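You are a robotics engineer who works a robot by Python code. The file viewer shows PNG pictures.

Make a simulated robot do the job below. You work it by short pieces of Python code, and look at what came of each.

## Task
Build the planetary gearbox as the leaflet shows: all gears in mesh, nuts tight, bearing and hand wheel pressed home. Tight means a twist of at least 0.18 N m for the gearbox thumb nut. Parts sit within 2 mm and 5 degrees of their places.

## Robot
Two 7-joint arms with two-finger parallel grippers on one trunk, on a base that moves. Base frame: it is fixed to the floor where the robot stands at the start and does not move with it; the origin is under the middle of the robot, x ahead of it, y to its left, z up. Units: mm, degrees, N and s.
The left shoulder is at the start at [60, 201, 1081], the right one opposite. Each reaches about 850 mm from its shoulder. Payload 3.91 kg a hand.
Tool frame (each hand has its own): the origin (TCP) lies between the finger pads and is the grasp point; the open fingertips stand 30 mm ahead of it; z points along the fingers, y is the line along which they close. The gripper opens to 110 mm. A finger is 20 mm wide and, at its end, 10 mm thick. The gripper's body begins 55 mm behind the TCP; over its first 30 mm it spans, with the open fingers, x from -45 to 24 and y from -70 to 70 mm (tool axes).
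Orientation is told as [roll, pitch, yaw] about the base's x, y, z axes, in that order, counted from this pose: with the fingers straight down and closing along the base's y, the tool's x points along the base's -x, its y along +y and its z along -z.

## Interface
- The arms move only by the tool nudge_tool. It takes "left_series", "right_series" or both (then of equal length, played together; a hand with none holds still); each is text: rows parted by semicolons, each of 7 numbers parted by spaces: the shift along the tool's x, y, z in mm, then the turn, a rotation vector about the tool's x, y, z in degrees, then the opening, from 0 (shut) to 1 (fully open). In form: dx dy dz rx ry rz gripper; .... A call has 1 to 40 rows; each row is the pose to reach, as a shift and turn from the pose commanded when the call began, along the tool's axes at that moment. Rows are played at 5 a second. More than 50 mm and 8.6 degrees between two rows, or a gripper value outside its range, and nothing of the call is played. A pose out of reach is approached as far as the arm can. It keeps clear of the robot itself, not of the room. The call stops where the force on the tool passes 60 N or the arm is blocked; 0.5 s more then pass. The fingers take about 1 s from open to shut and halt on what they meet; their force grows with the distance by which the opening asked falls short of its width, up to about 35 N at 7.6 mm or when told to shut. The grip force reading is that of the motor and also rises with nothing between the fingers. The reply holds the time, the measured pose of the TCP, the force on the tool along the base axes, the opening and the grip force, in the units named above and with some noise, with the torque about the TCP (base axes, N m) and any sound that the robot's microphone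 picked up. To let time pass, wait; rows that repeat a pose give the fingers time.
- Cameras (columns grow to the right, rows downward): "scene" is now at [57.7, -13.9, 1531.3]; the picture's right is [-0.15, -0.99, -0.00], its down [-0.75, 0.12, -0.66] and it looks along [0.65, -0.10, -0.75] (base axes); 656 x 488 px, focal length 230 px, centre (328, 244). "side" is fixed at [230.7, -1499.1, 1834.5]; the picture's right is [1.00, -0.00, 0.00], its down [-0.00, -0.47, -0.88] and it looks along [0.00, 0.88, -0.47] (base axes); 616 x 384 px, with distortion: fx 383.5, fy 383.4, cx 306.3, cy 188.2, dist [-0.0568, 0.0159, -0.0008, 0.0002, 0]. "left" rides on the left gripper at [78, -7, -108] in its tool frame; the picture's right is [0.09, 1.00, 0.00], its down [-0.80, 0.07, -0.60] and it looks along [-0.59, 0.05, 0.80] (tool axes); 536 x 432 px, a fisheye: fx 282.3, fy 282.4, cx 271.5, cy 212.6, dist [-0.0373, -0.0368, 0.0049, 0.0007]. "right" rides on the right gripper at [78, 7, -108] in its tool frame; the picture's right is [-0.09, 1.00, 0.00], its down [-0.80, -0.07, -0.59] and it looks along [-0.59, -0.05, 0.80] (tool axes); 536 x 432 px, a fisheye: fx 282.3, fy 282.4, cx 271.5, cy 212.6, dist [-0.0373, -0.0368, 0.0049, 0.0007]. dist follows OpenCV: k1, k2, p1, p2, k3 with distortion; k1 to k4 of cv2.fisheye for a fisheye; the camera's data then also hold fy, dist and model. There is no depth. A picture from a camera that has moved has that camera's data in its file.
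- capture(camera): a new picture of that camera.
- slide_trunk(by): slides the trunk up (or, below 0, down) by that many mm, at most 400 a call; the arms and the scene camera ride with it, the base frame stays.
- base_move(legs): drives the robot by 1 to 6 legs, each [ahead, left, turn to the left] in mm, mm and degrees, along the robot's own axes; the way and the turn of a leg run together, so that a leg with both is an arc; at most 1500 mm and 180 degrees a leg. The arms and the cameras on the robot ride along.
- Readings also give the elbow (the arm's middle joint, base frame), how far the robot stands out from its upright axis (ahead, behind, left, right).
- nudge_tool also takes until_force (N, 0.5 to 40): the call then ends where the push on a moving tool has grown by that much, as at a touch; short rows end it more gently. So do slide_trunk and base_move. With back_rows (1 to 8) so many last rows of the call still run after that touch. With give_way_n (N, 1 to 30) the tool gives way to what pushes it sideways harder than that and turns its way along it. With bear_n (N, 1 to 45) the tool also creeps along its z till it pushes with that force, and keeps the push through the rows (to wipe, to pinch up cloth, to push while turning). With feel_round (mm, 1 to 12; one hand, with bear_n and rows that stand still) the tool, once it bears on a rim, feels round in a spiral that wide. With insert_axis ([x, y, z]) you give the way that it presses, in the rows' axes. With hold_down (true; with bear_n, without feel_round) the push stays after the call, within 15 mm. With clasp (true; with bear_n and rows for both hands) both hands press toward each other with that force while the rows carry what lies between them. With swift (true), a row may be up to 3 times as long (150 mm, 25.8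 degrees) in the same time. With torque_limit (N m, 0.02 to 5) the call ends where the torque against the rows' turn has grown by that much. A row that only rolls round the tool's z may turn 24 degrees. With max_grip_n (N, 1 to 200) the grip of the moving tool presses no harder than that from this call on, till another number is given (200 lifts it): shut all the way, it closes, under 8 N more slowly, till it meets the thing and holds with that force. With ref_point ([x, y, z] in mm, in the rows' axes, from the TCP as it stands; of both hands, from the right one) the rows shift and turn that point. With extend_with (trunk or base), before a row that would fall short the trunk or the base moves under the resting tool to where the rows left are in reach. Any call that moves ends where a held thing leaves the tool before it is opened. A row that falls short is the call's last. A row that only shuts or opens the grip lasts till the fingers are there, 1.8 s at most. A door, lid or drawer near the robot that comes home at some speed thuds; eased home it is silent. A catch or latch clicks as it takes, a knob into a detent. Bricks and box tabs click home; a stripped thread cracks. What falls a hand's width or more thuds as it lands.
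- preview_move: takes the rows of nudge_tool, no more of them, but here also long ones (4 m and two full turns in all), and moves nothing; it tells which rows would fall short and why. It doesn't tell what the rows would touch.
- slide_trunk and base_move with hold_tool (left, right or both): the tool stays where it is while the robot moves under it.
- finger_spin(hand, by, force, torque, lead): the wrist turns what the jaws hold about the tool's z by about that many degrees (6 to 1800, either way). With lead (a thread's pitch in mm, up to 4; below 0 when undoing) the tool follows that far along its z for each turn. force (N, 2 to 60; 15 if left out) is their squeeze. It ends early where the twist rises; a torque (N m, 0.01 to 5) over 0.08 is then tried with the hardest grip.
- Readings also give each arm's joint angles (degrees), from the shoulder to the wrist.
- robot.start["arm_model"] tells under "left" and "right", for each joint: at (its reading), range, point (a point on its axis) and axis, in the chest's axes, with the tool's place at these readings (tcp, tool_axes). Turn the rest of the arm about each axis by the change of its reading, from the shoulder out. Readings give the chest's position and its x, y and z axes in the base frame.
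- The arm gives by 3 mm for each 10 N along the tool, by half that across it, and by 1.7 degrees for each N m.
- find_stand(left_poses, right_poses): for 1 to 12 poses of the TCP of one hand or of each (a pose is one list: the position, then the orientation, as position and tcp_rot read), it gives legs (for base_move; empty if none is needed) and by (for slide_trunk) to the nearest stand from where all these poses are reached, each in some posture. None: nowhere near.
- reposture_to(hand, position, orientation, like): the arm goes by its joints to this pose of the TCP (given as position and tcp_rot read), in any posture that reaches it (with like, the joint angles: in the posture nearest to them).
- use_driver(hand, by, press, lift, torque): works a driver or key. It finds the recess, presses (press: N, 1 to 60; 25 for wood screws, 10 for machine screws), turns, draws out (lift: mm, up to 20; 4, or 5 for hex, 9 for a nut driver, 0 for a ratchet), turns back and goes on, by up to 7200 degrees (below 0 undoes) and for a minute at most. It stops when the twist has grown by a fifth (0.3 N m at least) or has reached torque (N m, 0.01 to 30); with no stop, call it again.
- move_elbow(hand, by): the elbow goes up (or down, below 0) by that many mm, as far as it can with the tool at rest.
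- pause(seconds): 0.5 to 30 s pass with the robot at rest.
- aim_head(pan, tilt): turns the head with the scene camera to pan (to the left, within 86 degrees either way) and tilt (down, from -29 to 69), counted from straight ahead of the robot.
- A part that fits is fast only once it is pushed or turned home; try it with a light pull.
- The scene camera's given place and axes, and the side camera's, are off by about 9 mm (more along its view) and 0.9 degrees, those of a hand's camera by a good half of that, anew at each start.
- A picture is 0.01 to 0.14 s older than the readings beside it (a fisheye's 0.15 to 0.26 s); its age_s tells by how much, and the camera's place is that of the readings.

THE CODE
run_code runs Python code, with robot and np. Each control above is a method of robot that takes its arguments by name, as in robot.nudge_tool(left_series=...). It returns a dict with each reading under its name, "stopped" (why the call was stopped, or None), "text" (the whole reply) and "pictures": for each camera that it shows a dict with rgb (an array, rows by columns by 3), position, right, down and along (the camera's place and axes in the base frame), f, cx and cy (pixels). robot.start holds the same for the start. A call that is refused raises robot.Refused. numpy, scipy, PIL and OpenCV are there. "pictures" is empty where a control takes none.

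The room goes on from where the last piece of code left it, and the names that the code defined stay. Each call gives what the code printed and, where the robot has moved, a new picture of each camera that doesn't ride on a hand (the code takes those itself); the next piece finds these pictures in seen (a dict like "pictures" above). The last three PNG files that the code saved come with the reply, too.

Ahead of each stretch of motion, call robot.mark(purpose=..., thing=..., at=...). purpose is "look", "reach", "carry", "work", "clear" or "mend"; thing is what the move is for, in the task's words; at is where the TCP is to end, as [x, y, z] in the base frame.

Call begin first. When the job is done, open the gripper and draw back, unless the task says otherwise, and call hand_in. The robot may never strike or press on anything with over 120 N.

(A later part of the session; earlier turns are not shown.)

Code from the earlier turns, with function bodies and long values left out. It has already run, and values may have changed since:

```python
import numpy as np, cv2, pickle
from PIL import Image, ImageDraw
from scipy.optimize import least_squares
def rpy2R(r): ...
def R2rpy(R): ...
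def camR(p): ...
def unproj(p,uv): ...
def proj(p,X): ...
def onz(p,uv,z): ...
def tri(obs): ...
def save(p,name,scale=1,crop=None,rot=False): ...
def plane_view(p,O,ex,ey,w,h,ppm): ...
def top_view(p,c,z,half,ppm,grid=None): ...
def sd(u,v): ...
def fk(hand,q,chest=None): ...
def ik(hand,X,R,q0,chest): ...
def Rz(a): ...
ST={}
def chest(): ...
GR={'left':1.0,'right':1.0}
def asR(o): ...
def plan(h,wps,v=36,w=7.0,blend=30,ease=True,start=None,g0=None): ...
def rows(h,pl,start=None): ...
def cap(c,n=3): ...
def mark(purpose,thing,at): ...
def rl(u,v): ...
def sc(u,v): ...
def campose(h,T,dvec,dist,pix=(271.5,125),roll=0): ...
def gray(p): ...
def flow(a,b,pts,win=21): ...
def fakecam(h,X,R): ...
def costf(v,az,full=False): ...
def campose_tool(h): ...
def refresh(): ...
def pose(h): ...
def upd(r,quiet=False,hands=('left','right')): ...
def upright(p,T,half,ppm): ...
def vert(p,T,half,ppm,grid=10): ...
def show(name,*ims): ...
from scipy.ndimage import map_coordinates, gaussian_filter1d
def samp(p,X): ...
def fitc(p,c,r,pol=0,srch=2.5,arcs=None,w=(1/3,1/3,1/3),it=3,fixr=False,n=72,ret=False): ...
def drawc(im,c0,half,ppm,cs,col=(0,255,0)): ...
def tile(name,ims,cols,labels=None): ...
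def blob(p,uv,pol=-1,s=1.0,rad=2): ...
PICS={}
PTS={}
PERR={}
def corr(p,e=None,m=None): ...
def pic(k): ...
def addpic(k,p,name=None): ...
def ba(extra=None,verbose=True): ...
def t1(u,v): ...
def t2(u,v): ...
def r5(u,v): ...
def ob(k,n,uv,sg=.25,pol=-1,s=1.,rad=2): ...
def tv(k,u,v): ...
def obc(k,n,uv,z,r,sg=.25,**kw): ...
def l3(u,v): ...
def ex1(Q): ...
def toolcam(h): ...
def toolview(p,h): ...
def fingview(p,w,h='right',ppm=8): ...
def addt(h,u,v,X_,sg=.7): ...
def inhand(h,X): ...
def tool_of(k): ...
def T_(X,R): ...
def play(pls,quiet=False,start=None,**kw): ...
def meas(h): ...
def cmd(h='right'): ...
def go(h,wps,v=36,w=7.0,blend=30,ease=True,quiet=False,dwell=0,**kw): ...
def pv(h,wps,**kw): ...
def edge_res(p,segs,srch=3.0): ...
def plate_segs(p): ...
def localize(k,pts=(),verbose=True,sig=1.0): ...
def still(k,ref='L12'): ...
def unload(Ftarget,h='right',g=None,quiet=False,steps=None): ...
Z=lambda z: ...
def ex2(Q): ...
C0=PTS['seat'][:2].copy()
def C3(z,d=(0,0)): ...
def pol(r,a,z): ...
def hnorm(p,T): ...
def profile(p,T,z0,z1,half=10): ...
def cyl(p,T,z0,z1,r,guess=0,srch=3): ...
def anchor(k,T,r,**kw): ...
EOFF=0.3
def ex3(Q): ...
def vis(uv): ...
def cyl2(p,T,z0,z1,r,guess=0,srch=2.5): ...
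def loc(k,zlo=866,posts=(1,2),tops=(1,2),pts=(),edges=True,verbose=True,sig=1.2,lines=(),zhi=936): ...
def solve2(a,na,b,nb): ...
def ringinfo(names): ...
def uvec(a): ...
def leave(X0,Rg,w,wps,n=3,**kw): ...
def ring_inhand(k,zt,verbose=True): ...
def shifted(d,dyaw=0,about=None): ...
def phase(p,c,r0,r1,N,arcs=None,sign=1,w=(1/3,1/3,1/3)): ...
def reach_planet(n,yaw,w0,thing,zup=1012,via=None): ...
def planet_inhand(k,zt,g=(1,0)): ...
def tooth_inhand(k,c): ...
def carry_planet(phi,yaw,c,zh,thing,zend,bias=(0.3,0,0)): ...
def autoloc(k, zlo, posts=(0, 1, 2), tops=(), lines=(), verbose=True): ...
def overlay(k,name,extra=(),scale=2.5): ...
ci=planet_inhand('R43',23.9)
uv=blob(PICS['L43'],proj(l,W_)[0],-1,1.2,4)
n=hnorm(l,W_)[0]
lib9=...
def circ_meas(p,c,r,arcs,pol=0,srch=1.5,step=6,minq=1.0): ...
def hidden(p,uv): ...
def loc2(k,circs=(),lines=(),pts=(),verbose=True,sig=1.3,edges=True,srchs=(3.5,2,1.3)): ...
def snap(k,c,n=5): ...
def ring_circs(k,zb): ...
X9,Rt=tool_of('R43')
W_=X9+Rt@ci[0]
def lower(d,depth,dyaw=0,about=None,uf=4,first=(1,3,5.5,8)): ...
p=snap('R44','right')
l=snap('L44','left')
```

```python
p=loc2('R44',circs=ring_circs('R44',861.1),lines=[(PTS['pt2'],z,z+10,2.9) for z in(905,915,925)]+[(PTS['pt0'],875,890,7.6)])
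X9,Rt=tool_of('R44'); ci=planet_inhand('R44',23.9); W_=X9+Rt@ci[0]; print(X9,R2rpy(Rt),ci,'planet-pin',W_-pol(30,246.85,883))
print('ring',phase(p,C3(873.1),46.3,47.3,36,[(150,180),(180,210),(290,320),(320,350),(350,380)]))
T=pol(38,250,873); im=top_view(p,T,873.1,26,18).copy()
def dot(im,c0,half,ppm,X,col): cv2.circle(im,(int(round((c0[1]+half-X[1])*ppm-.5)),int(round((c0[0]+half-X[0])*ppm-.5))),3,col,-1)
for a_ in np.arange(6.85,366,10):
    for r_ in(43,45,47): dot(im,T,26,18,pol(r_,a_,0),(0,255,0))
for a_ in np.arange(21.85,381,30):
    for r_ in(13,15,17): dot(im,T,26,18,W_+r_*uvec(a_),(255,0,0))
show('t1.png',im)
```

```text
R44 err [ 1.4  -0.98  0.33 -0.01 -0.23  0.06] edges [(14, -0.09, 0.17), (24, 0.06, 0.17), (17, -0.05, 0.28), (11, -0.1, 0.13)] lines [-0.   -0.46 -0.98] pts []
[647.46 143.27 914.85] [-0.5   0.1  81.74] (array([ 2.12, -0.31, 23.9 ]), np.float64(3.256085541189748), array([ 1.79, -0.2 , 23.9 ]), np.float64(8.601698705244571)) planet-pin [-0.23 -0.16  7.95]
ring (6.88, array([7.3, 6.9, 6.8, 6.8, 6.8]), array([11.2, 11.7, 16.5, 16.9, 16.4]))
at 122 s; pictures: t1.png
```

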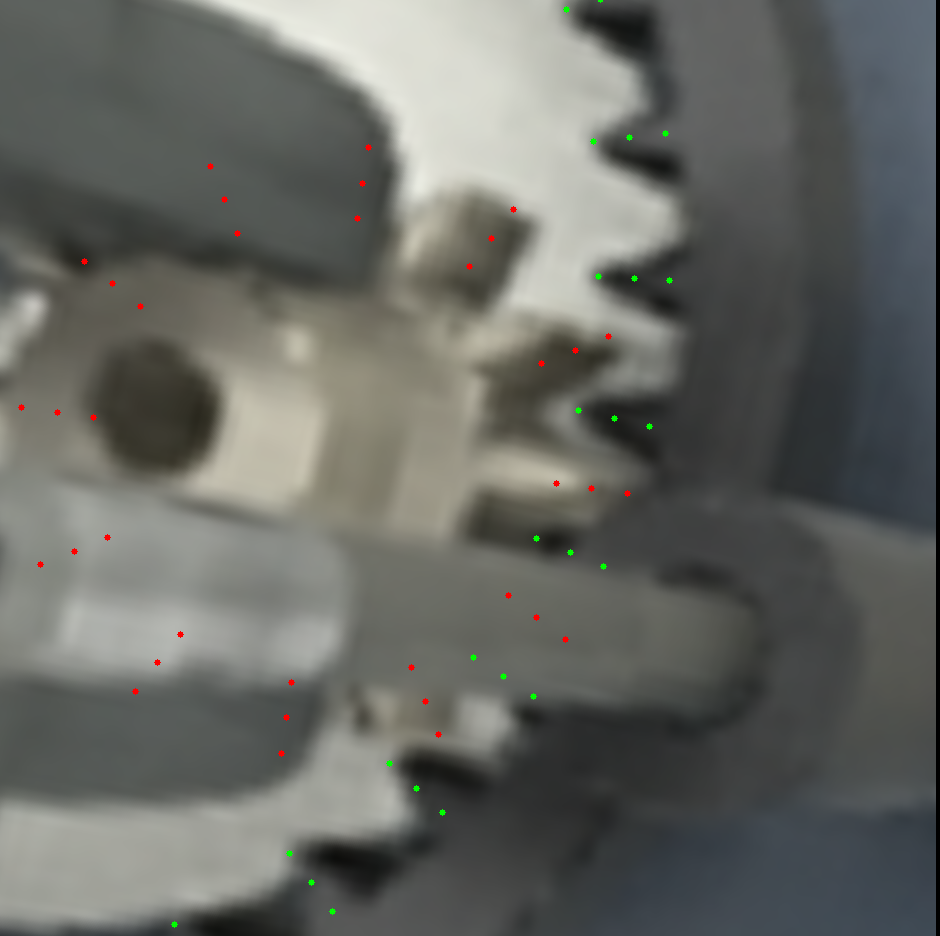

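```python
X1,R1=shifted([0.35,0.1]); ax=X1+R1@[2.1,0,0]
def wig(X1,R1,ax,seq,g=0): return [(np.r_[(ax+Rz(a)@(X1-ax))[:2],X1[2]-d],Rz(a)@R1,g) for d,a in seq]
z0=meas('right')[0][2]
play({'right':wig(X1,R1,ax,[(1,1.5),(2,-1.5),(4,0),(7,0),(10,0),(13,0)])},until_force=7); print(z0-meas('right')[0][2])
p=snap('R45','right'); l=snap('L45','left')
save(p,'r.png',4,(130,60,400,260),rot=True); show('l.png',vert(still('L45','L43'),pol(30,246.85,880),(45,40),10,5))
```

```text
t 123.1 stopped: None
  right read [646.4, 143.9, 904.0] [0.2, 0.3, 81.9] cam [646.62 142.84 905.35] [-0.02  0.26 81.88] 
    F [0.2, -0.5, 4.7] T [0.06, 0.01, -0.02] open 14.6 gf 35.0 q [-42.0, 76.0, 14.0, 56.3, -29.6, 67.2, -7.9]
  | right joints allow a turn about the tool's z of: [210.0, -170.0]
  cmd [646.29 144.68 902.18] [ 0.    0.   81.85] rows 6
10.506374347811743
at 123 s; pictures: scene, side, r.png, l.png
```

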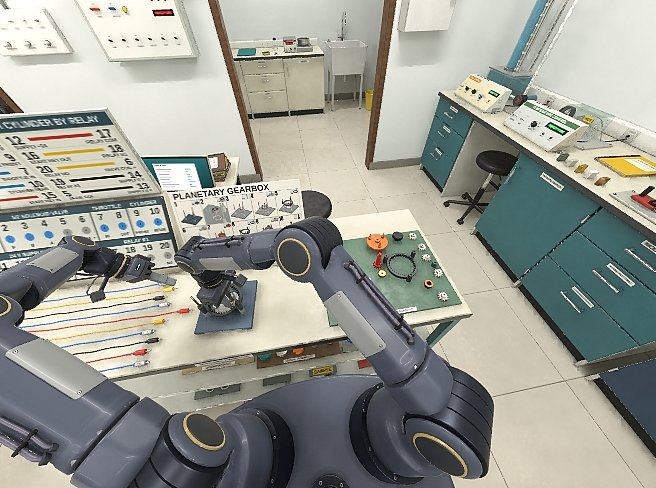

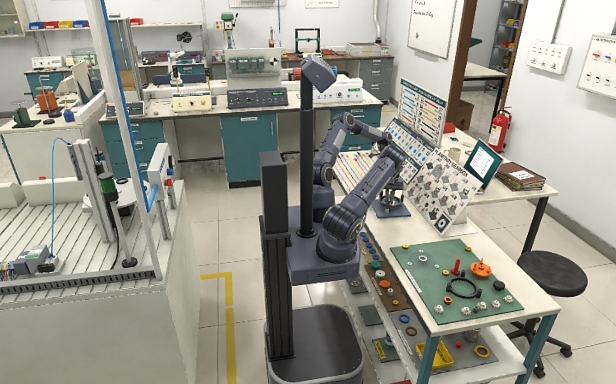

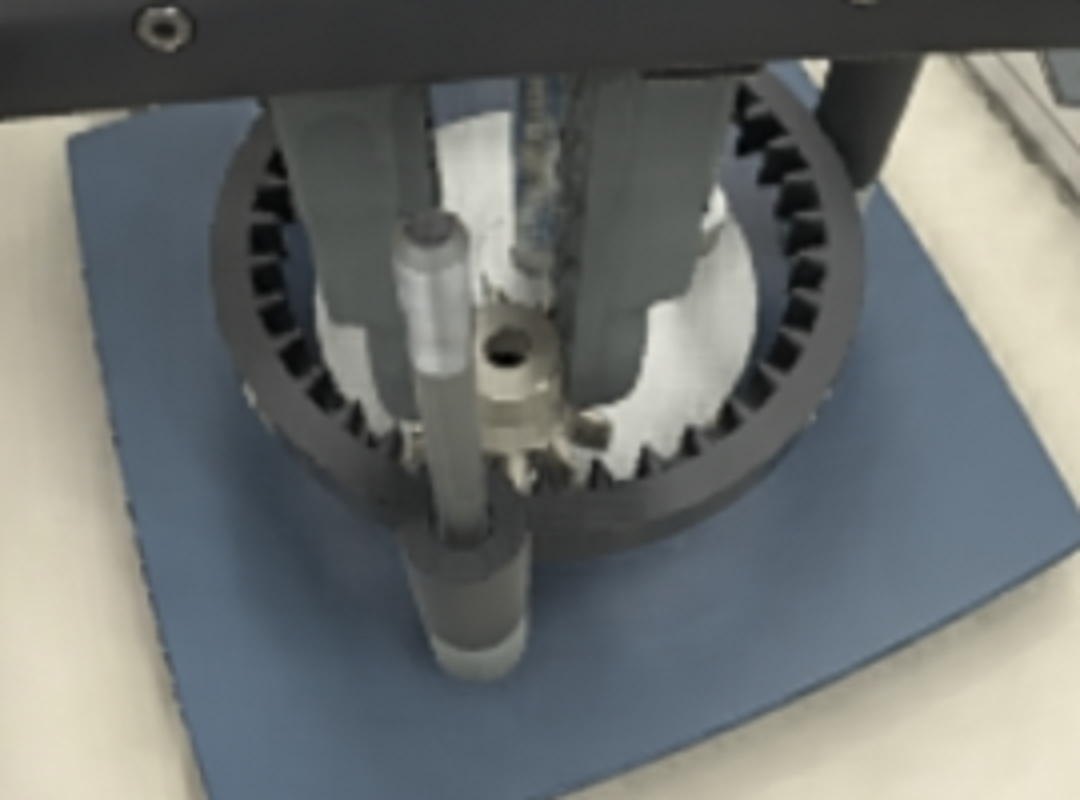

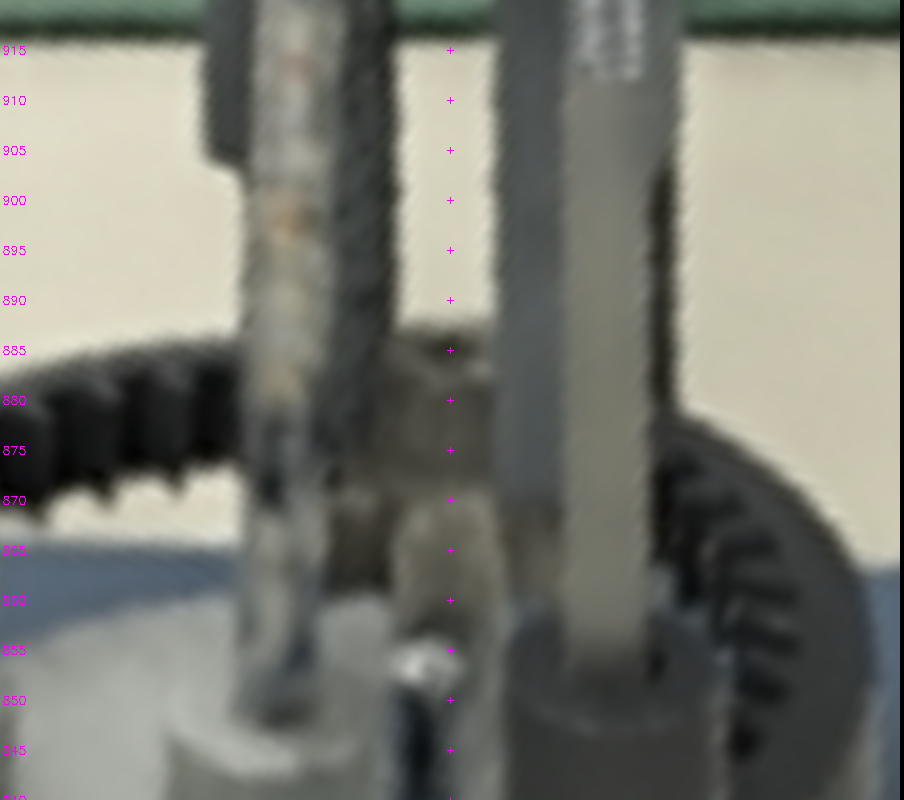

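```python
X0,Rg=cmd(); 
def reach_planet(n,yaw,w0,thing,up=0,zup=1012,zg=871.8):
    X0,Rg=cmd(); Rk=asR(yaw); Xk=np.r_[PTS[n][:2],0]-Rk[:,0]*1.0
    d=np.r_[X0[:2]-Xk[:2],0]; d/=np.linalg.norm(d); X1=X0+[0,0,up]
    pl=([(X1,Rg,GR['right'])] if up else [])+leave(X1,Rg,w0,[(np.r_[X0[:2],zup],Rg,w0),(Xk+d*40+[0,0,985],Rk,30),(Xk+[0,0,935],Rk,None),(Xk+[0,0,zg],Rk,None)],v=42,blend=30)
    pl+=[pl[-1]]*3
    mark('reach',thing,Xk+[0,0,zg])
    return play({'right':pl})
reach_planet('pl2',-30.1,22,'the second planet gear',up=3.2)
p=snap('R46','right'); l=snap('L46','left')
zt=meas('right')[0][2]-846.5; ci=planet_inhand('R46',zt); print(zt,ci,tooth_inhand('R46',ci[0]))
save(p,'r.png',2.5,(0,0,536,280),rot=True)
l=loc('L46',posts=(0,1),tops=(),zlo=905,zhi=935)
print('shaft',[cyl2(l,C3(0),z,z+10,3.8)[0].round(2) for z in(866,890,912)],'pins',[cyl2(l,pol(30,a_,0),876,882,2.6)[0].round(2) for a_ in(6.85,126.85)])
show('l.png',vert(l,(C0[0],C0[1],885),(70,55),8,5))
```

```text
t 130.4 stopped: None
  right read [699.7, -533.7, 872.4] [-0.1, 0.0, -30.1] cam [ 698.05 -534.76  873.79] [ -0.2    0.03 -30.08] 
    F [0.5, -0.1, 0.5] T [0.02, 0.0, 0.0] open 29.7 gf 0.1 q [18.6, 28.9, -23.6, 107.7, -8.0, 33.1, 8.5]
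  | left_mean force: [-0.08, 0.13, -0.32]
  | right_mean force: [0.23, 0.0, 0.03]
  | right joints allow a turn about the tool's z of: [220.0, -220.0]
  cmd [ 698.59 -531.89  871.8 ] [  0.    0.  -30.1] rows 30
26.592745510951204 (array([ 1.74,  0.31, 26.59]), np.float64(3.1294804360930057), array([ 1.81,  0.02, 26.59]), np.float64(7.906774300566494)) (29.66, array([ 0.6,  0. , 28.5,  1.5, 28.9, 29. ]), array([21. , 25.9, 24.3, 10.4, 11.6, 14.3]))
L46 err [ 0.36 -1.37 -0.47 -0.08  0.05  0.02] edges [(19, 0.28), (11, -0.4), (11, 0.01)] lines [-0.1  -0.6   0.16  0.    0.    0.  ] pts []
shaft [np.float64(-0.26), np.float64(-0.3), np.float64(1.0)] pins [np.float64(0.5), np.float64(-0.3)]
at 130 s; pictures: scene, side, r.png, l.png
```

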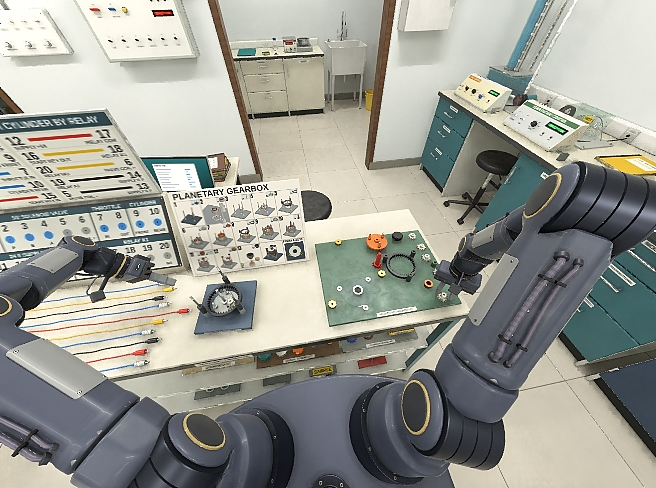

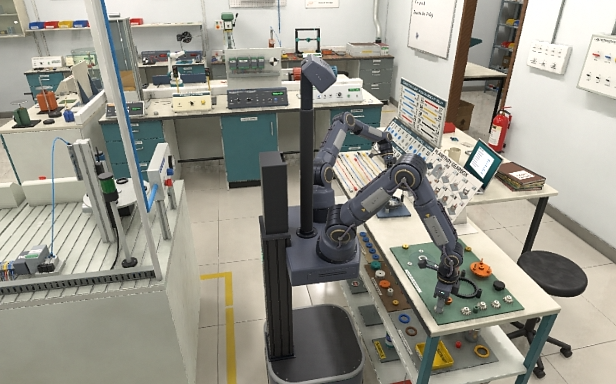

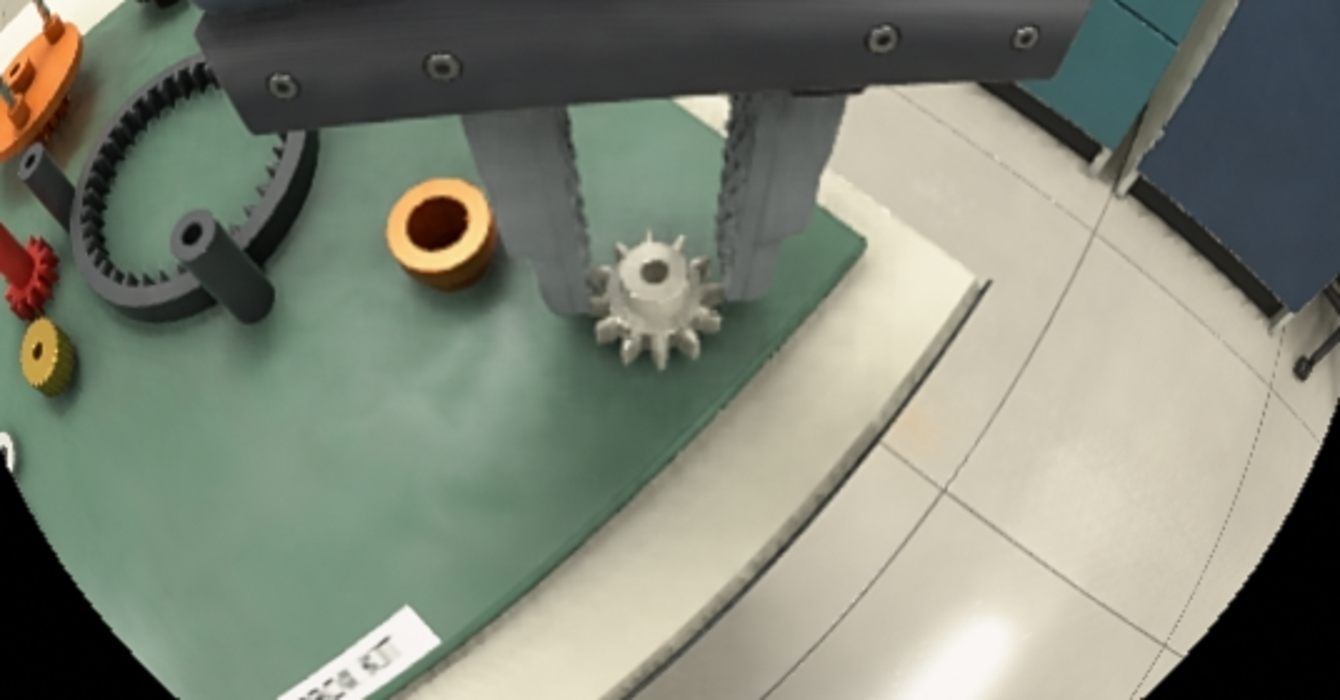

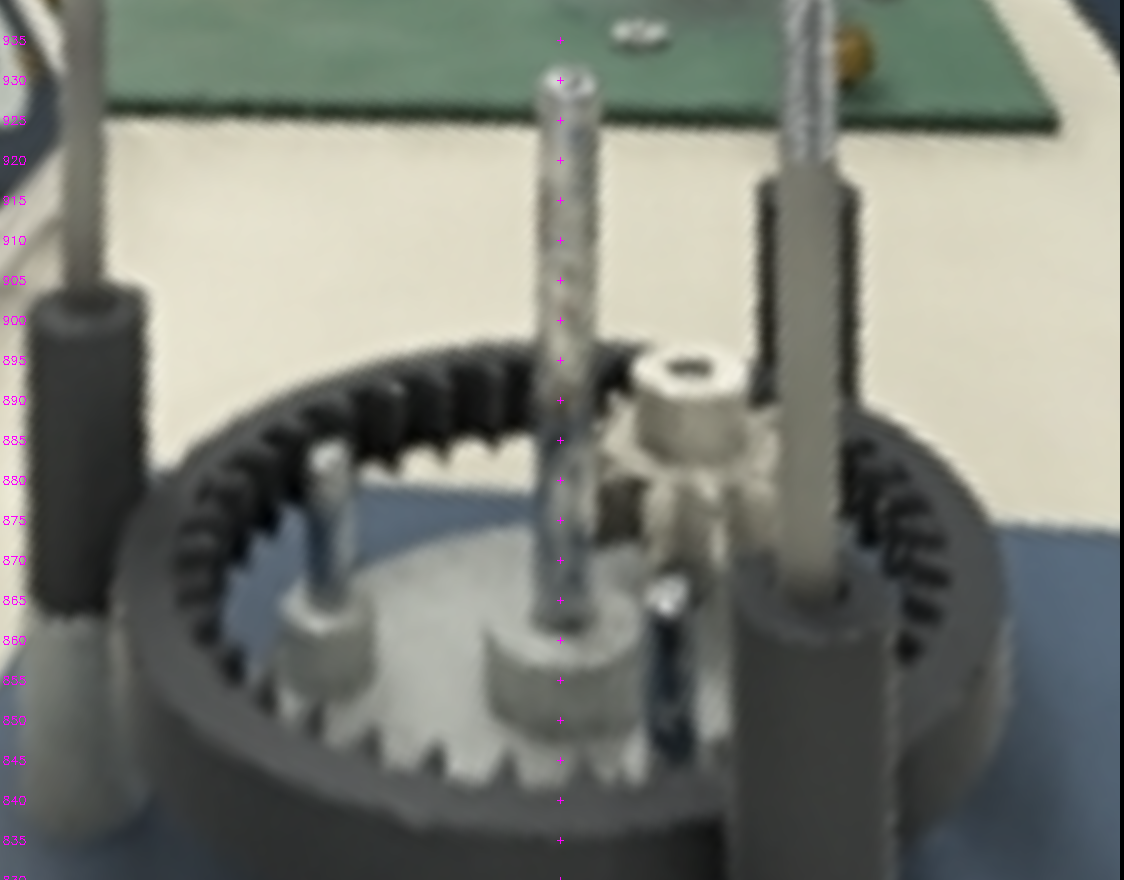

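```python
def grip(dt,pre=None):
    X0,Rg=cmd(); X1=X0+Rg@np.array(dt,float); g0=GR['right'] if pre is None else pre/110
    return play({'right':([(X1,Rg,g0)] if np.linalg.norm(dt)>1 else [])+[(X1,Rg,0),(X1,Rg,0)]})
grip([0,0.3,2.3])
p=snap('R47','right'); zt=meas('right')[0][2]-846.5; ci=planet_inhand('R47',24.2); th=tooth_inhand('R47',ci[0]); print(zt,ci,th)
assert 13.5<ST['right_opening']<16 and min(th[0],30-th[0])<2.5
c=ci[0]
carry_planet(126.85,-38.15,c,932,'the second planet gear onto its pin',906,bias=(0,0,0))
p=snap('R48','right'); l=snap('L48','left')
save(p,'r.png',2.5,(0,0,536,280),rot=True); show('l.png',vert(still('L48','L46'),pol(30,126.85,895),(45,40),10,5))
```

```text
t 131.5 stopped: None
  right read [698.5, -532.5, 870.0] [-0.2, 0.1, -30.1] cam [ 700.15 -535.52  871.67] [ -0.25  -0.03 -30.01] 
    F [0.0, 0.4, 0.2] T [-0.02, 0.01, 0.0] open 14.2 gf 34.7 q [18.5, 29.4, -23.6, 107.6, -8.0, 32.8, 8.7]
  | left_mean force: [0.49, 0.03, -0.18]
  | right_mean force: [-0.26, 0.08, 0.53]
  | right joints allow a turn about the tool's z of: [220.0, -220.0]
  cmd [ 698.74 -531.63  869.5 ] [  0.    0.  -30.1] rows 3
24.33520592655441 (array([ 1.33,  0.  , 24.2 ]), np.float64(3.337123228152126), array([ 1.19, -0.55, 24.2 ]), np.float64(8.716445308531695)) (29.2, array([ 1. , 29.7, 28.1,  5.2,  0.2, 26.5]), array([16.6, 27.1, 20.6,  2. ,  6.1, 13.3]))
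t 137.8 stopped: None
  right read [642.8, 191.2, 933.9] [-0.3, -0.2, -38.0] cam [643.5  190.43 932.49] [ -0.45  -0.24 -37.99] 
    F [-0.2, 0.3, -0.5] T [0.02, 0.01, -0.01] open 14.2 gf 35.6 q [-53.0, 82.0, -4.8, 38.2, -7.9, 76.0, 103.1]
  | left_mean force: [0.03, 0.18, 0.06]
  | right_mean force: [-0.05, -0.07, -0.11]
  | right joints allow a turn about the tool's z of: [80.0, -290.0]
  cmd [642.74 191.98 932.  ] [  0.     0.   -38.15] rows 27
at 138 s; pictures: scene, side, r.png, l.png
```

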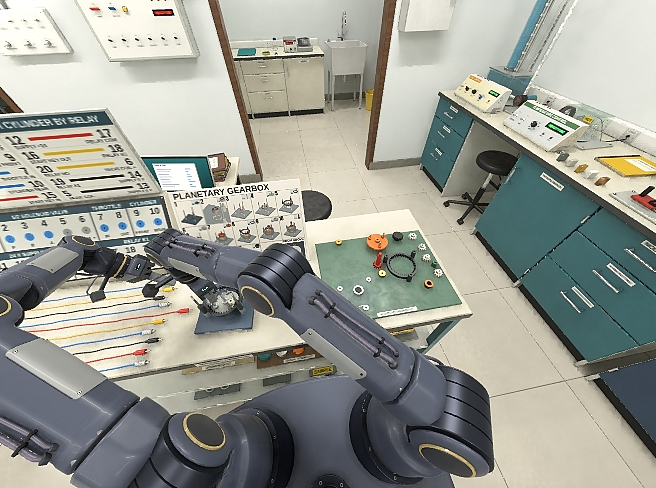

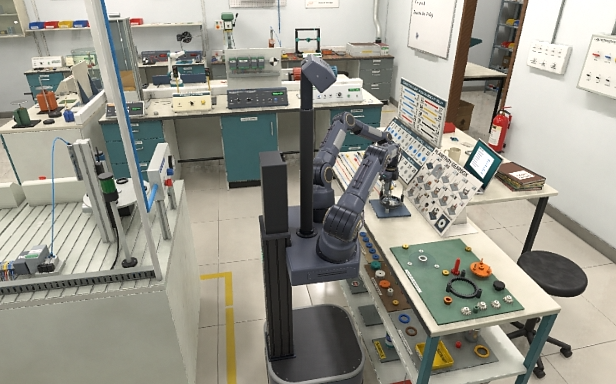

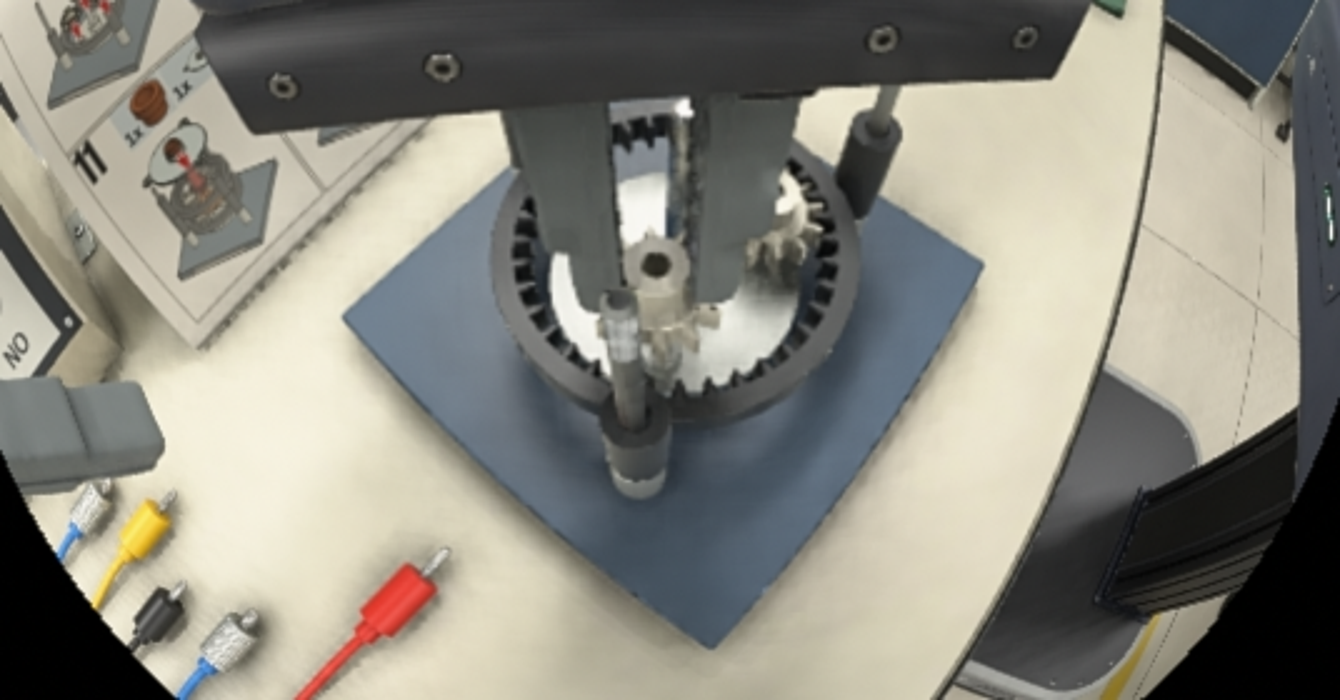

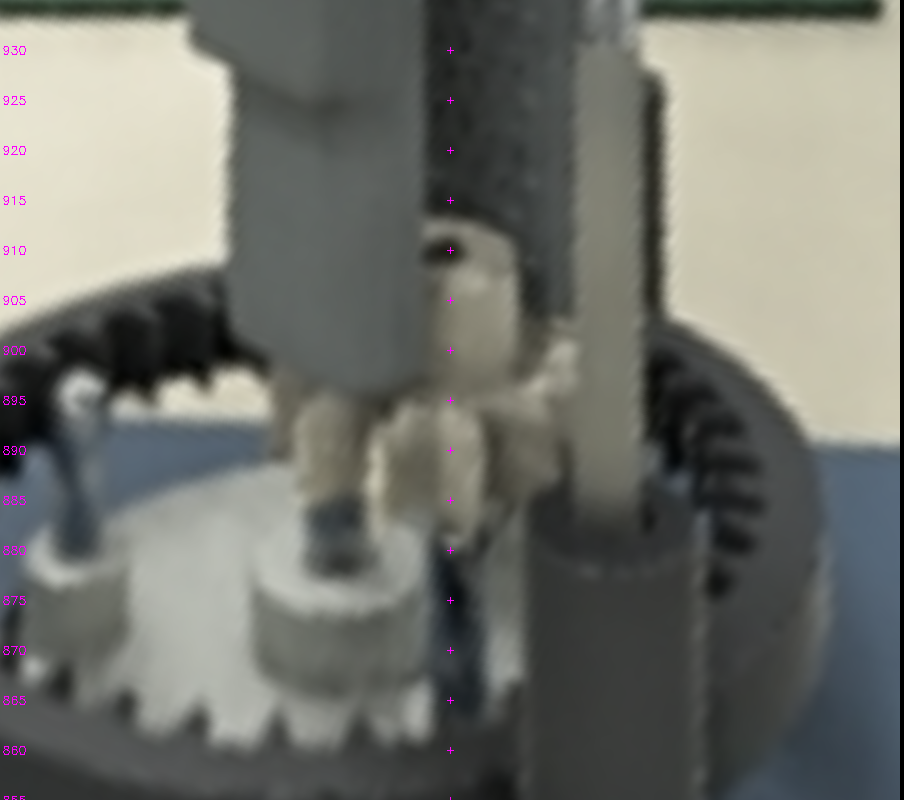

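```python
def plate_segs(p):
    cs=[PTS[n] for n in('cFL','cFR','cNR','cNL')]; c=np.mean(cs,0); segs=[]
    for i,(a,b) in enumerate(zip(cs,cs[1:]+cs[:1])):
        t=np.linspace(.04,.96,24)[:,None]; X=a+(b-a)*t; n=np.cross(b-a,[0,0,1]); n/=np.linalg.norm(n); n*=np.sign(n@(a-c)); h=(p['position']-a)@n
        if h<0: segs.append((X+n*EOFF,np.tile(n,(24,1)),1))
        elif h<40: segs.append((X+n*EOFF-[0,0,11.3],np.tile(n,(24,1)),1))
    return segs
def locL(k,zlo=905): return loc(k,posts=(0,1),tops=(),zlo=zlo,zhi=935)
def planet_offset(kr,kl,phi,zb,post,other,zt=24.2):
    zl=zb+44
    p=loc2(kr,circs=ring_circs(kr,zb),lines=[(PTS['pt%d'%i],z,z+10,2.9) for i in post for z in np.arange(zl,927,10)]+[(PTS['pt%d'%i],zb+16,zb+30,7.6) for i in other])
    X9,Rt=tool_of(kr); ci=planet_inhand(kr,zt); W_=X9+Rt@ci[0]; pin=pol(30,phi,zb+22)
    print(X9,R2rpy(Rt),ci[0],'planet-pin',W_-pin)
    l=locL(kl,zl if zl<925 else 905)
    uv=blob(PICS[kl],proj(l,W_+[0,0,1])[0],-1,1.2,4); n,dd=hnorm(l,W_); d=unproj(l,uv)[0]; t=((W_-l['position'])@dd)/(d@dd); H_=l['position']+d*t
    print('observer: hole lateral %.2f z %.1f; predicted %.2f z %.1f; pin'%((H_-pin)@n,H_[2],(W_-pin)@n,W_[2]),cyl2(l,pin,zb+8,zb+16,2.7)[:3])
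    return p,l,W_
p,l,W_=planet_offset('R48','L48',126.85,861.1,(1,),(2,))
print('hub edge',[round(x,2) for x in (lambda s,I,rt:[s[s>3][np.linalg.norm(gaussian_filter1d(I,3,axis=0,order=1),axis=1)[s>3].argmax()]-8])(*profile(l,pol(30,126.85,0),902,907,11))])
print('pin in right view',cyl2(p,pol(30,126.85,0),864,874,2.7)[:3])
show('t1.png',drawc(top_view(p,pol(30,126.85,0),862.4,15,16),pol(30,126.85,0),15,16,[(pol(30,126.85,0),5.7)]),drawc(top_view(p,PTS['pt1'],958,8,30),PTS['pt1'],8,30,[(PTS['pt1'],1.75)]))
```

```text
R48 err [ 2.02  0.47 -0.88 -0.14  0.09  0.04] edges [(12, 0.27, 0.27), (9, -0.29, 0.32), (23, 0.11, 0.17), (13, 0.0, 0.21), (17, -0.0, 0.22), (12, -0.96, 0.96)] lines [-0.21 -0.01  0.25 -0.34] pts []
[645.37 190.65 931.65] [ -0.62  -0.26 -37.95] [ 1.29 -0.11 24.2 ] planet-pin [ 2.52 -1.73 24.35]
L48 err [ 0.36 -1.29 -0.7  -0.07  0.12 -0.02] edges [(18, 0.24), (10, -0.2), (11, -0.02)] lines [-0.02 -0.51  0.05  0.1  -0.    0.  ] pts []
observer: hole lateral -0.56 z 908.2; predicted -2.12 z 907.4; pin (np.float64(0.7000000000000028), np.float64(2.6999999999999993), array([-0.98, -0.19,  0.  ]))
hub edge [np.float64(-1.3)]
pin in right view (np.float64(-0.4999999999999982), np.float64(2.5), array([-0.69, -0.72,  0.  ]))
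at 138 s; pictures: t1.png
```

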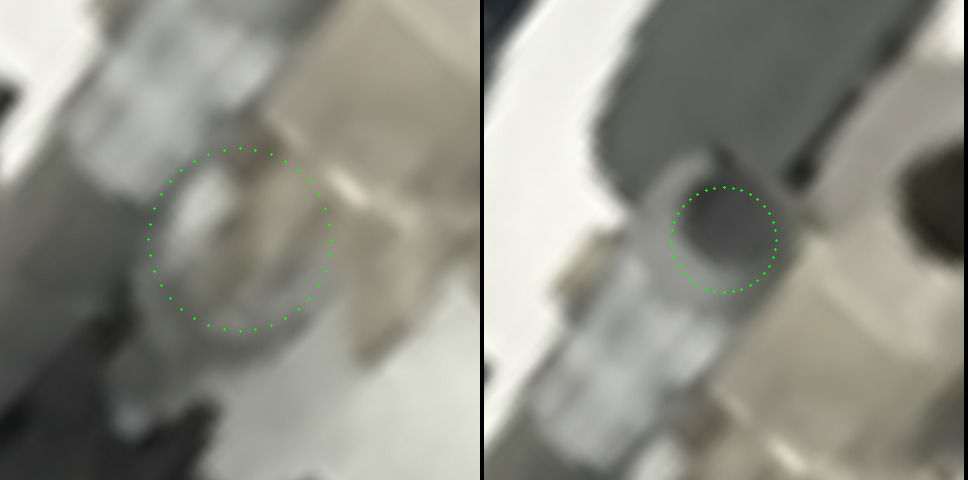

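```python
def seat_planet(d,depth,c,dyaw=0,uf=6):
    X1,R1=shifted(d); ax=X1+R1@[c[0],c[1],0]; z0=meas('right')[0][2]
    seq=[(1,0),(3,0),(5.5,0),(8.5,0),(depth-14,0),(depth-11,0),(depth-9.5,1),(depth-8,-1),(depth-5,0),(depth-2,0),(depth,0),(depth,0)]
    r=play({'right':wig(X1,R1,ax,[(a,b+dyaw) for a,b in seq])},until_force=uf); print('  went down',round(z0-meas('right')[0][2],1)); return r
seat_planet([-2.15,1.25],26.5,c,-0.5)
p=snap('R49','right'); l=snap('L49','left')
save(p,'r.png',4,(130,60,400,260),rot=True); show('l.png',vert(still('L49','L48'),pol(30,126.85,880),(45,40),10,5))
```

```text
t 140.3 stopped: None
  right read [640.1, 191.5, 906.9] [0.0, 0.1, -38.9] cam [640.32 188.97 905.65] [ -0.33   0.07 -38.89] 
    F [0.9, 0.5, -0.2] T [-0.01, -0.04, 0.02] open 14.2 gf 34.8 q [-52.7, 83.6, -5.0, 40.1, -7.6, 72.2, 104.3]
  | right joints allow a turn about the tool's z of: [70.0, -290.0]
  cmd [640.58 193.23 905.5 ] [  0.     0.   -38.65] rows 12
  went down 26.9
at 140 s; pictures: scene, side, r.png, l.png
```

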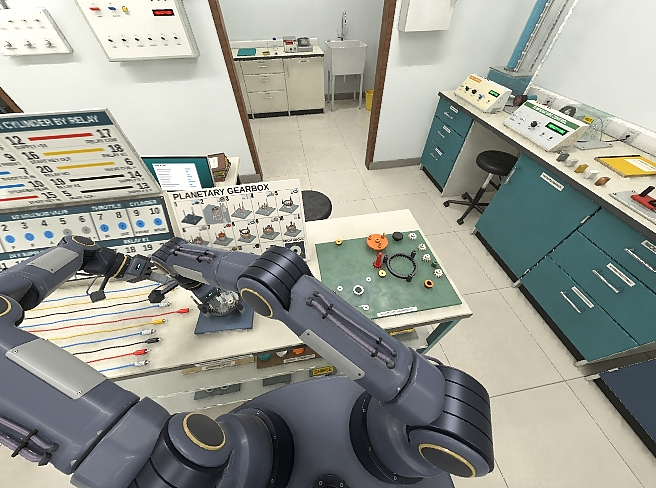

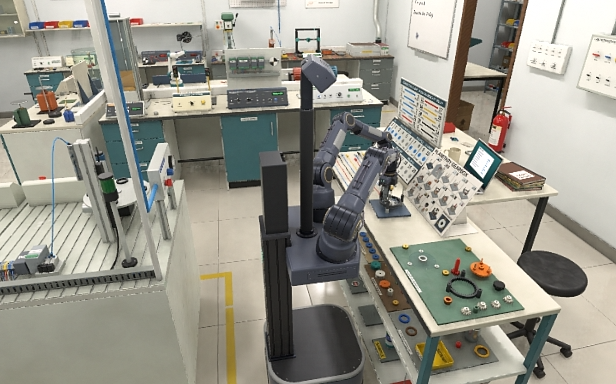

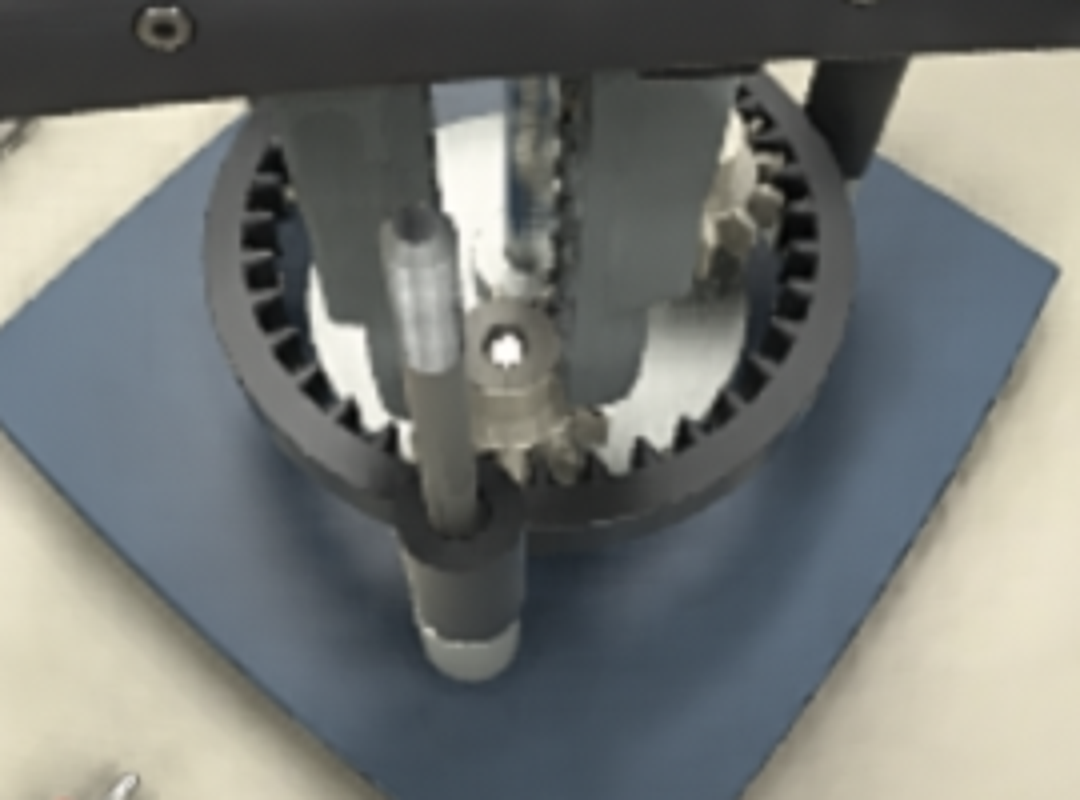

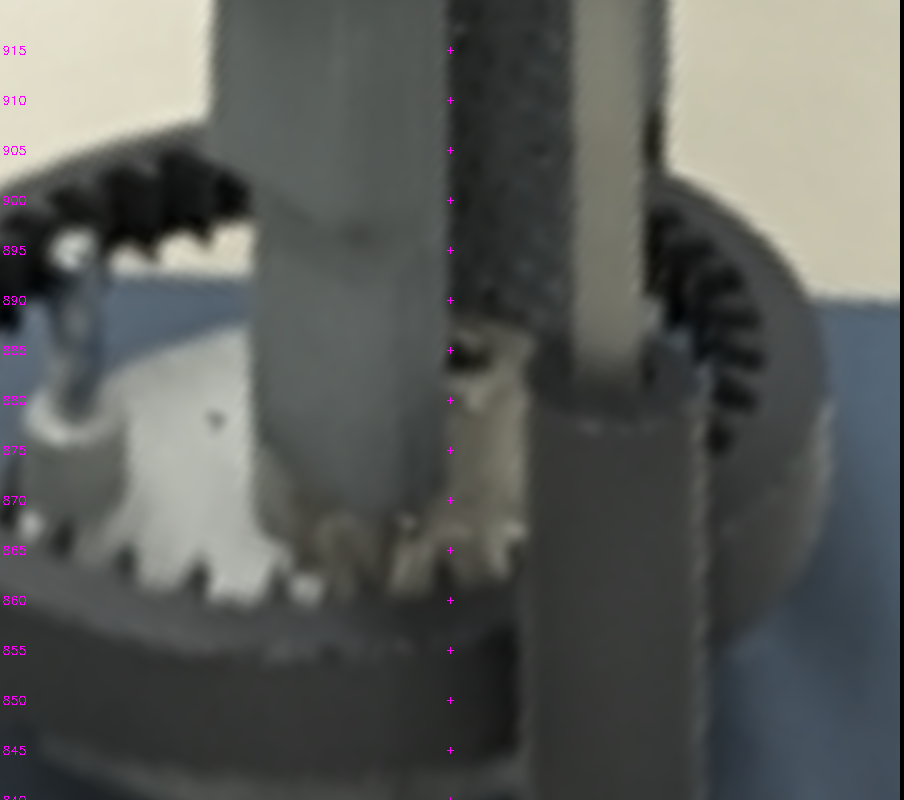

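```python
reach_planet('pl3',15.1,22,'the third planet gear',zg=871)
p=snap('R50','right'); l=snap('L50','left')
zt=meas('right')[0][2]-846.5; ci=planet_inhand('R50',zt); print(zt,ci,tooth_inhand('R50',ci[0]))
save(p,'r.png',2.5,(0,0,536,280),rot=True)
l=locL('L50')
print('shaft',[cyl2(l,C3(0),z,z+10,3.8)[0].round(2) for z in(866,890,912)],'pin',[cyl2(l,pol(30,6.85,0),z,z+5,2.6)[0].round(2) for z in(866,871,876)],cyl2(l,pol(30,6.85,0),854,859,5.7))
show('l.png',vert(l,(C0[0],C0[1],885),(70,55),8,5))
```

```text
t 147.5 stopped: None
  right read [788.3, -543.5, 872.2] [-0.1, 0.2, 15.0] cam [ 789.5  -545.55  870.83] [-0.32  0.01 15.01] 
    F [0.4, -0.2, -0.2] T [0.0, 0.0, 0.01] open 29.7 gf 0.1 q [26.5, 37.9, -9.7, 87.7, -15.5, 44.5, -28.0]
  | left_mean force: [-0.08, -0.09, 0.1]
  | right_mean force: [0.08, 0.07, -0.07]
  | right joints allow a turn about the tool's z of: [250.0, -170.0]
  cmd [ 790.57 -542.58  871.  ] [ 0.   0.  15.1] rows 30
25.016611937877315 (array([-1.43,  0.48, 25.02]), np.float64(3.196961874637147), array([-1.47,  0.74, 25.02]), np.float64(7.88446500545468)) (29.37, array([ 1.2, 29.6, 28.2, 29.6, 29.3, 29. ]), array([14.7,  7. , 16. , 23.9, 29. , 27.2]))
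L50 err [ 0.77 -0.78 -0.66 -0.08  0.12  0.07] edges [(19, 0.22), (11, -0.14), (11, -0.0)] lines [-0.05 -0.64  0.19  0.06 -0.01 -0.01] pts []
shaft [np.float64(1.44), np.float64(-1.2), np.float64(0.14)] pin [np.float64(-0.4), np.float64(-2.5), np.float64(0.74)] (np.float64(1.7400000000000038), np.float64(5.4), array([-0.93, -0.36,  0.  ]), np.float64(2.0418037825319373))
at 148 s; pictures: scene, side, r.png, l.png
```

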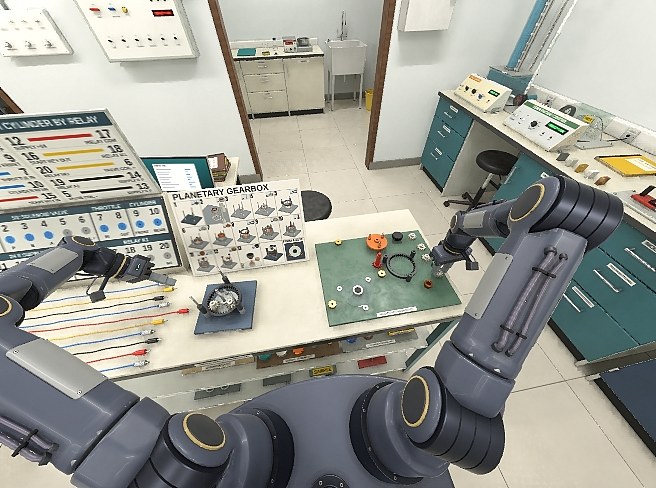

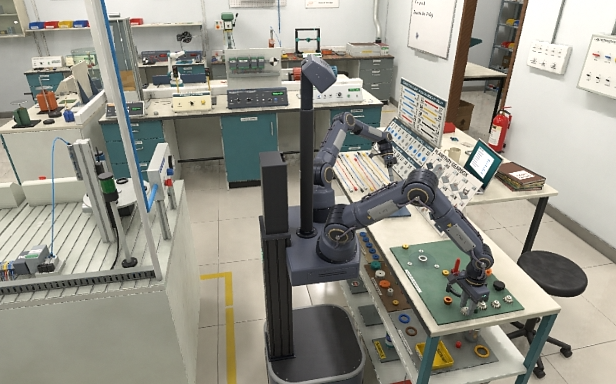

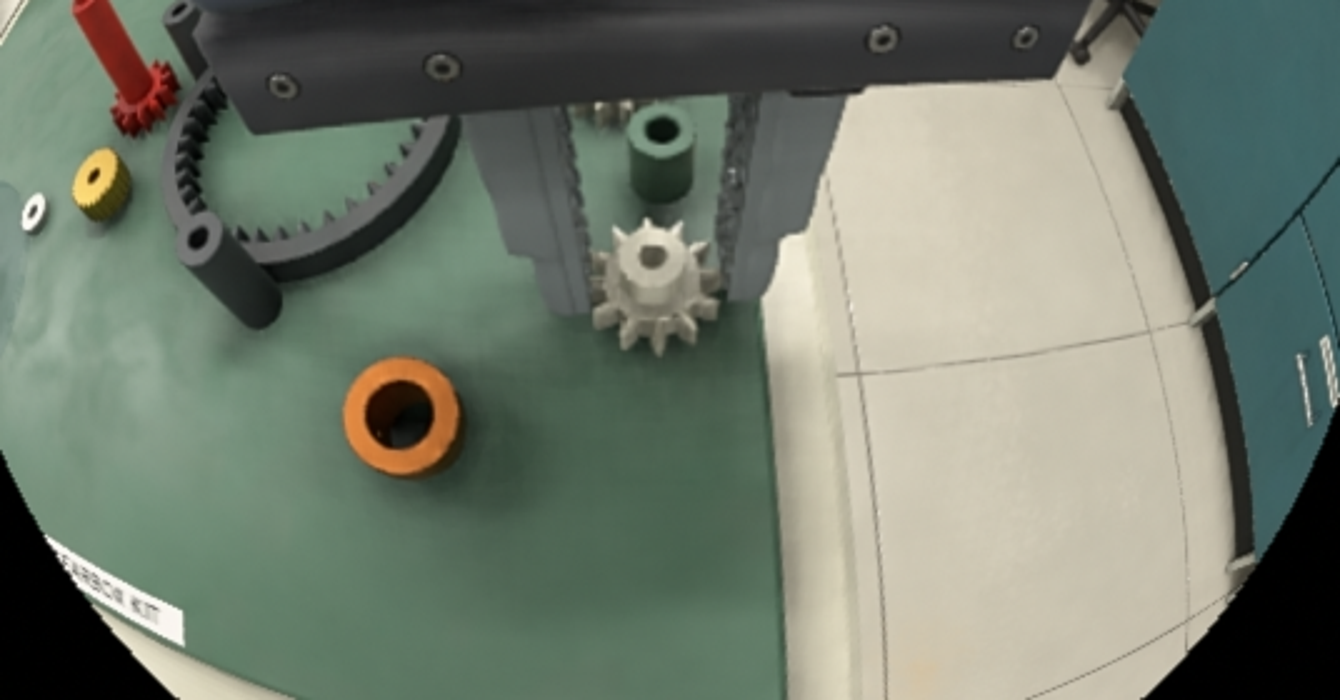

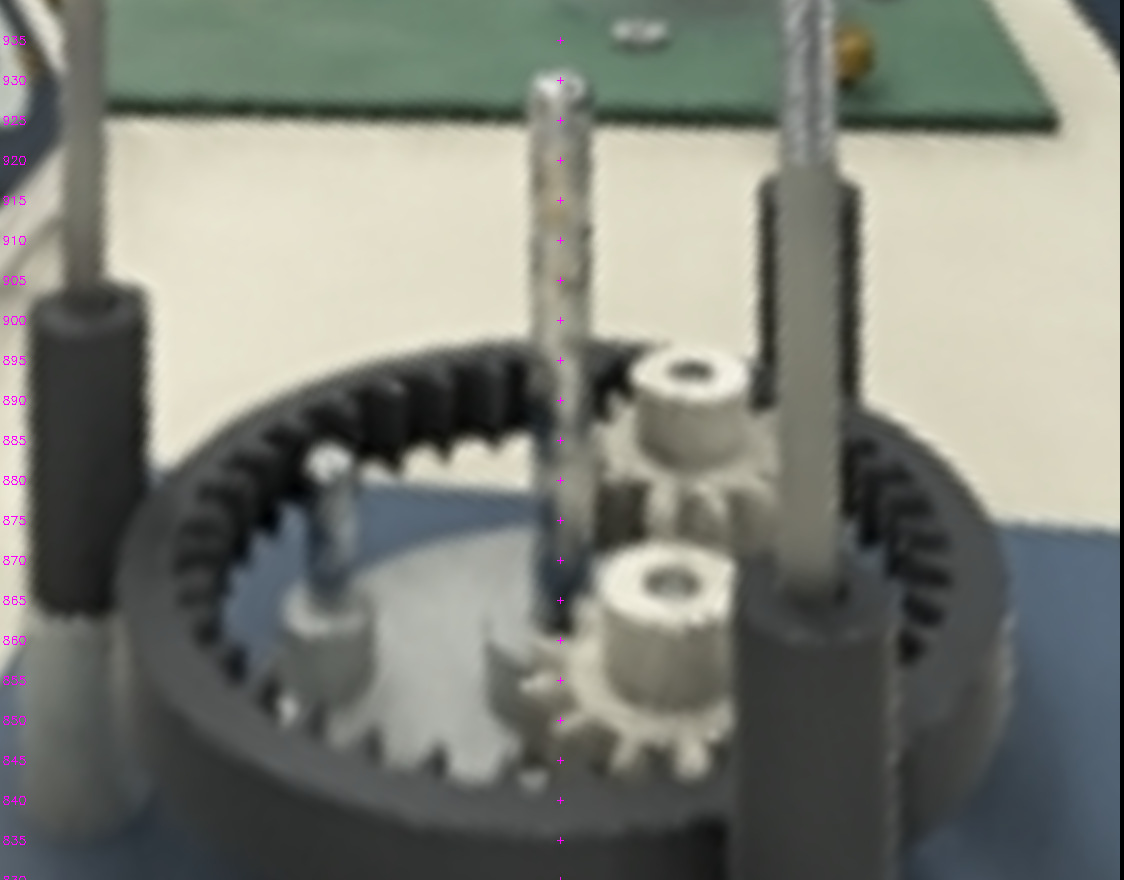

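```python
grip([-2.2,0.5,0.9])
p=snap('R51','right'); zt=meas('right')[0][2]-846.5; ci=planet_inhand('R51',24.1); th=tooth_inhand('R51',ci[0]); print(zt,ci,th)
assert 13.5<ST['right_opening']<16 and min(th[0],30-th[0])<2.5
c=ci[0]
carry_planet(6.85,21.3,c,932,'the third planet gear onto its pin',906,bias=(-1,0,0))
p=snap('R52','right'); l=snap('L52','left')
save(p,'r.png',2.5,(0,0,536,280),rot=True); show('l.png',vert(still('L52','L50'),pol(30,6.85,895),(45,40),10,5))
p,l,W_=planet_offset('R52','L52',6.85,861.1,(1,2),())
```

```text
t 148.6 stopped: None
  right read [791.0, -543.4, 870.3] [-0.2, 0.3, 15.0] cam [ 791.39 -544.14  869.07] [-0.41  0.13 15.11] 
    F [0.1, -0.2, 0.2] T [-0.03, -0.01, 0.0] open 14.7 gf 35.3 q [26.2, 38.3, -9.7, 87.2, -15.5, 44.6, -27.7]
  | left_mean force: [-0.1, -0.21, 0.27]
  | right_mean force: [0.06, -0.85, 0.51]
  | right joints allow a turn about the tool's z of: [250.0, -170.0]
  cmd [ 792.56 -541.53  870.1 ] [ 0.   0.  15.1] rows 3
23.185549951126745 (array([ 0.93, -0.05, 24.1 ]), np.float64(3.2395485427219466), array([ 1.22, -1.05, 24.1 ]), np.float64(8.781360074346946)) (29.63, array([ 3.6,  0.2, 28.5, 11.2, 29.1, 28.9]), array([10. , 14.8, 15.4,  4.8, 28.7, 34.5]))
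t 154.7 stopped: None
  right read [689.2, 171.5, 931.4] [0.2, 0.2, 21.2] cam [688.47 170.4  930.7 ] [ 0.04 -0.   21.08] 
    F [-0.1, 0.6, -0.4] T [0.02, -0.02, -0.01] open 14.7 gf 35.3 q [-45.7, 82.3, 3.5, 35.5, -17.3, 77.5, 42.0]
  | left_mean force: [-0.05, -0.13, -0.06]
  | right_mean force: [0.11, 0.02, 0.2]
  | right joints allow a turn about the tool's z of: [140.0, -220.0]
  cmd [689.32 172.76 932.  ] [ 0.   0.  21.3] rows 27
R52 err [ 1.99  0.52  0.72  0.01 -0.09 -0.06] edges [(11, 0.14, 0.22), (23, -0.1, 0.16), (8, 0.49, 0.49), (23, -0.08, 0.2), (11, 0.4, 0.4)] lines [ 0.05  0.05  0.03  0.46  0.64 -0.08] pts []
[690.66 170.86 931.53] [ 0.02 -0.09 21.03] [ 0.91  0.06 24.2 ] planet-pin [ 0.35 -1.78 24.23]
L52 err [-0.01 -0.82 -1.2  -0.02  0.13  0.07] edges [(18, 0.22), (12, -0.28), (11, 0.06)] lines [-0.05 -0.54  0.14  0.04 -0.04 -0.04] pts []
observer: hole lateral -3.61 z 907.8; predicted 0.31 z 907.3; pin (np.float64(0.4400000000000026), np.float64(2.9499999999999984), array([-0.93, -0.36,  0.  ]))
at 155 s; pictures: scene, side, r.png, l.png
```

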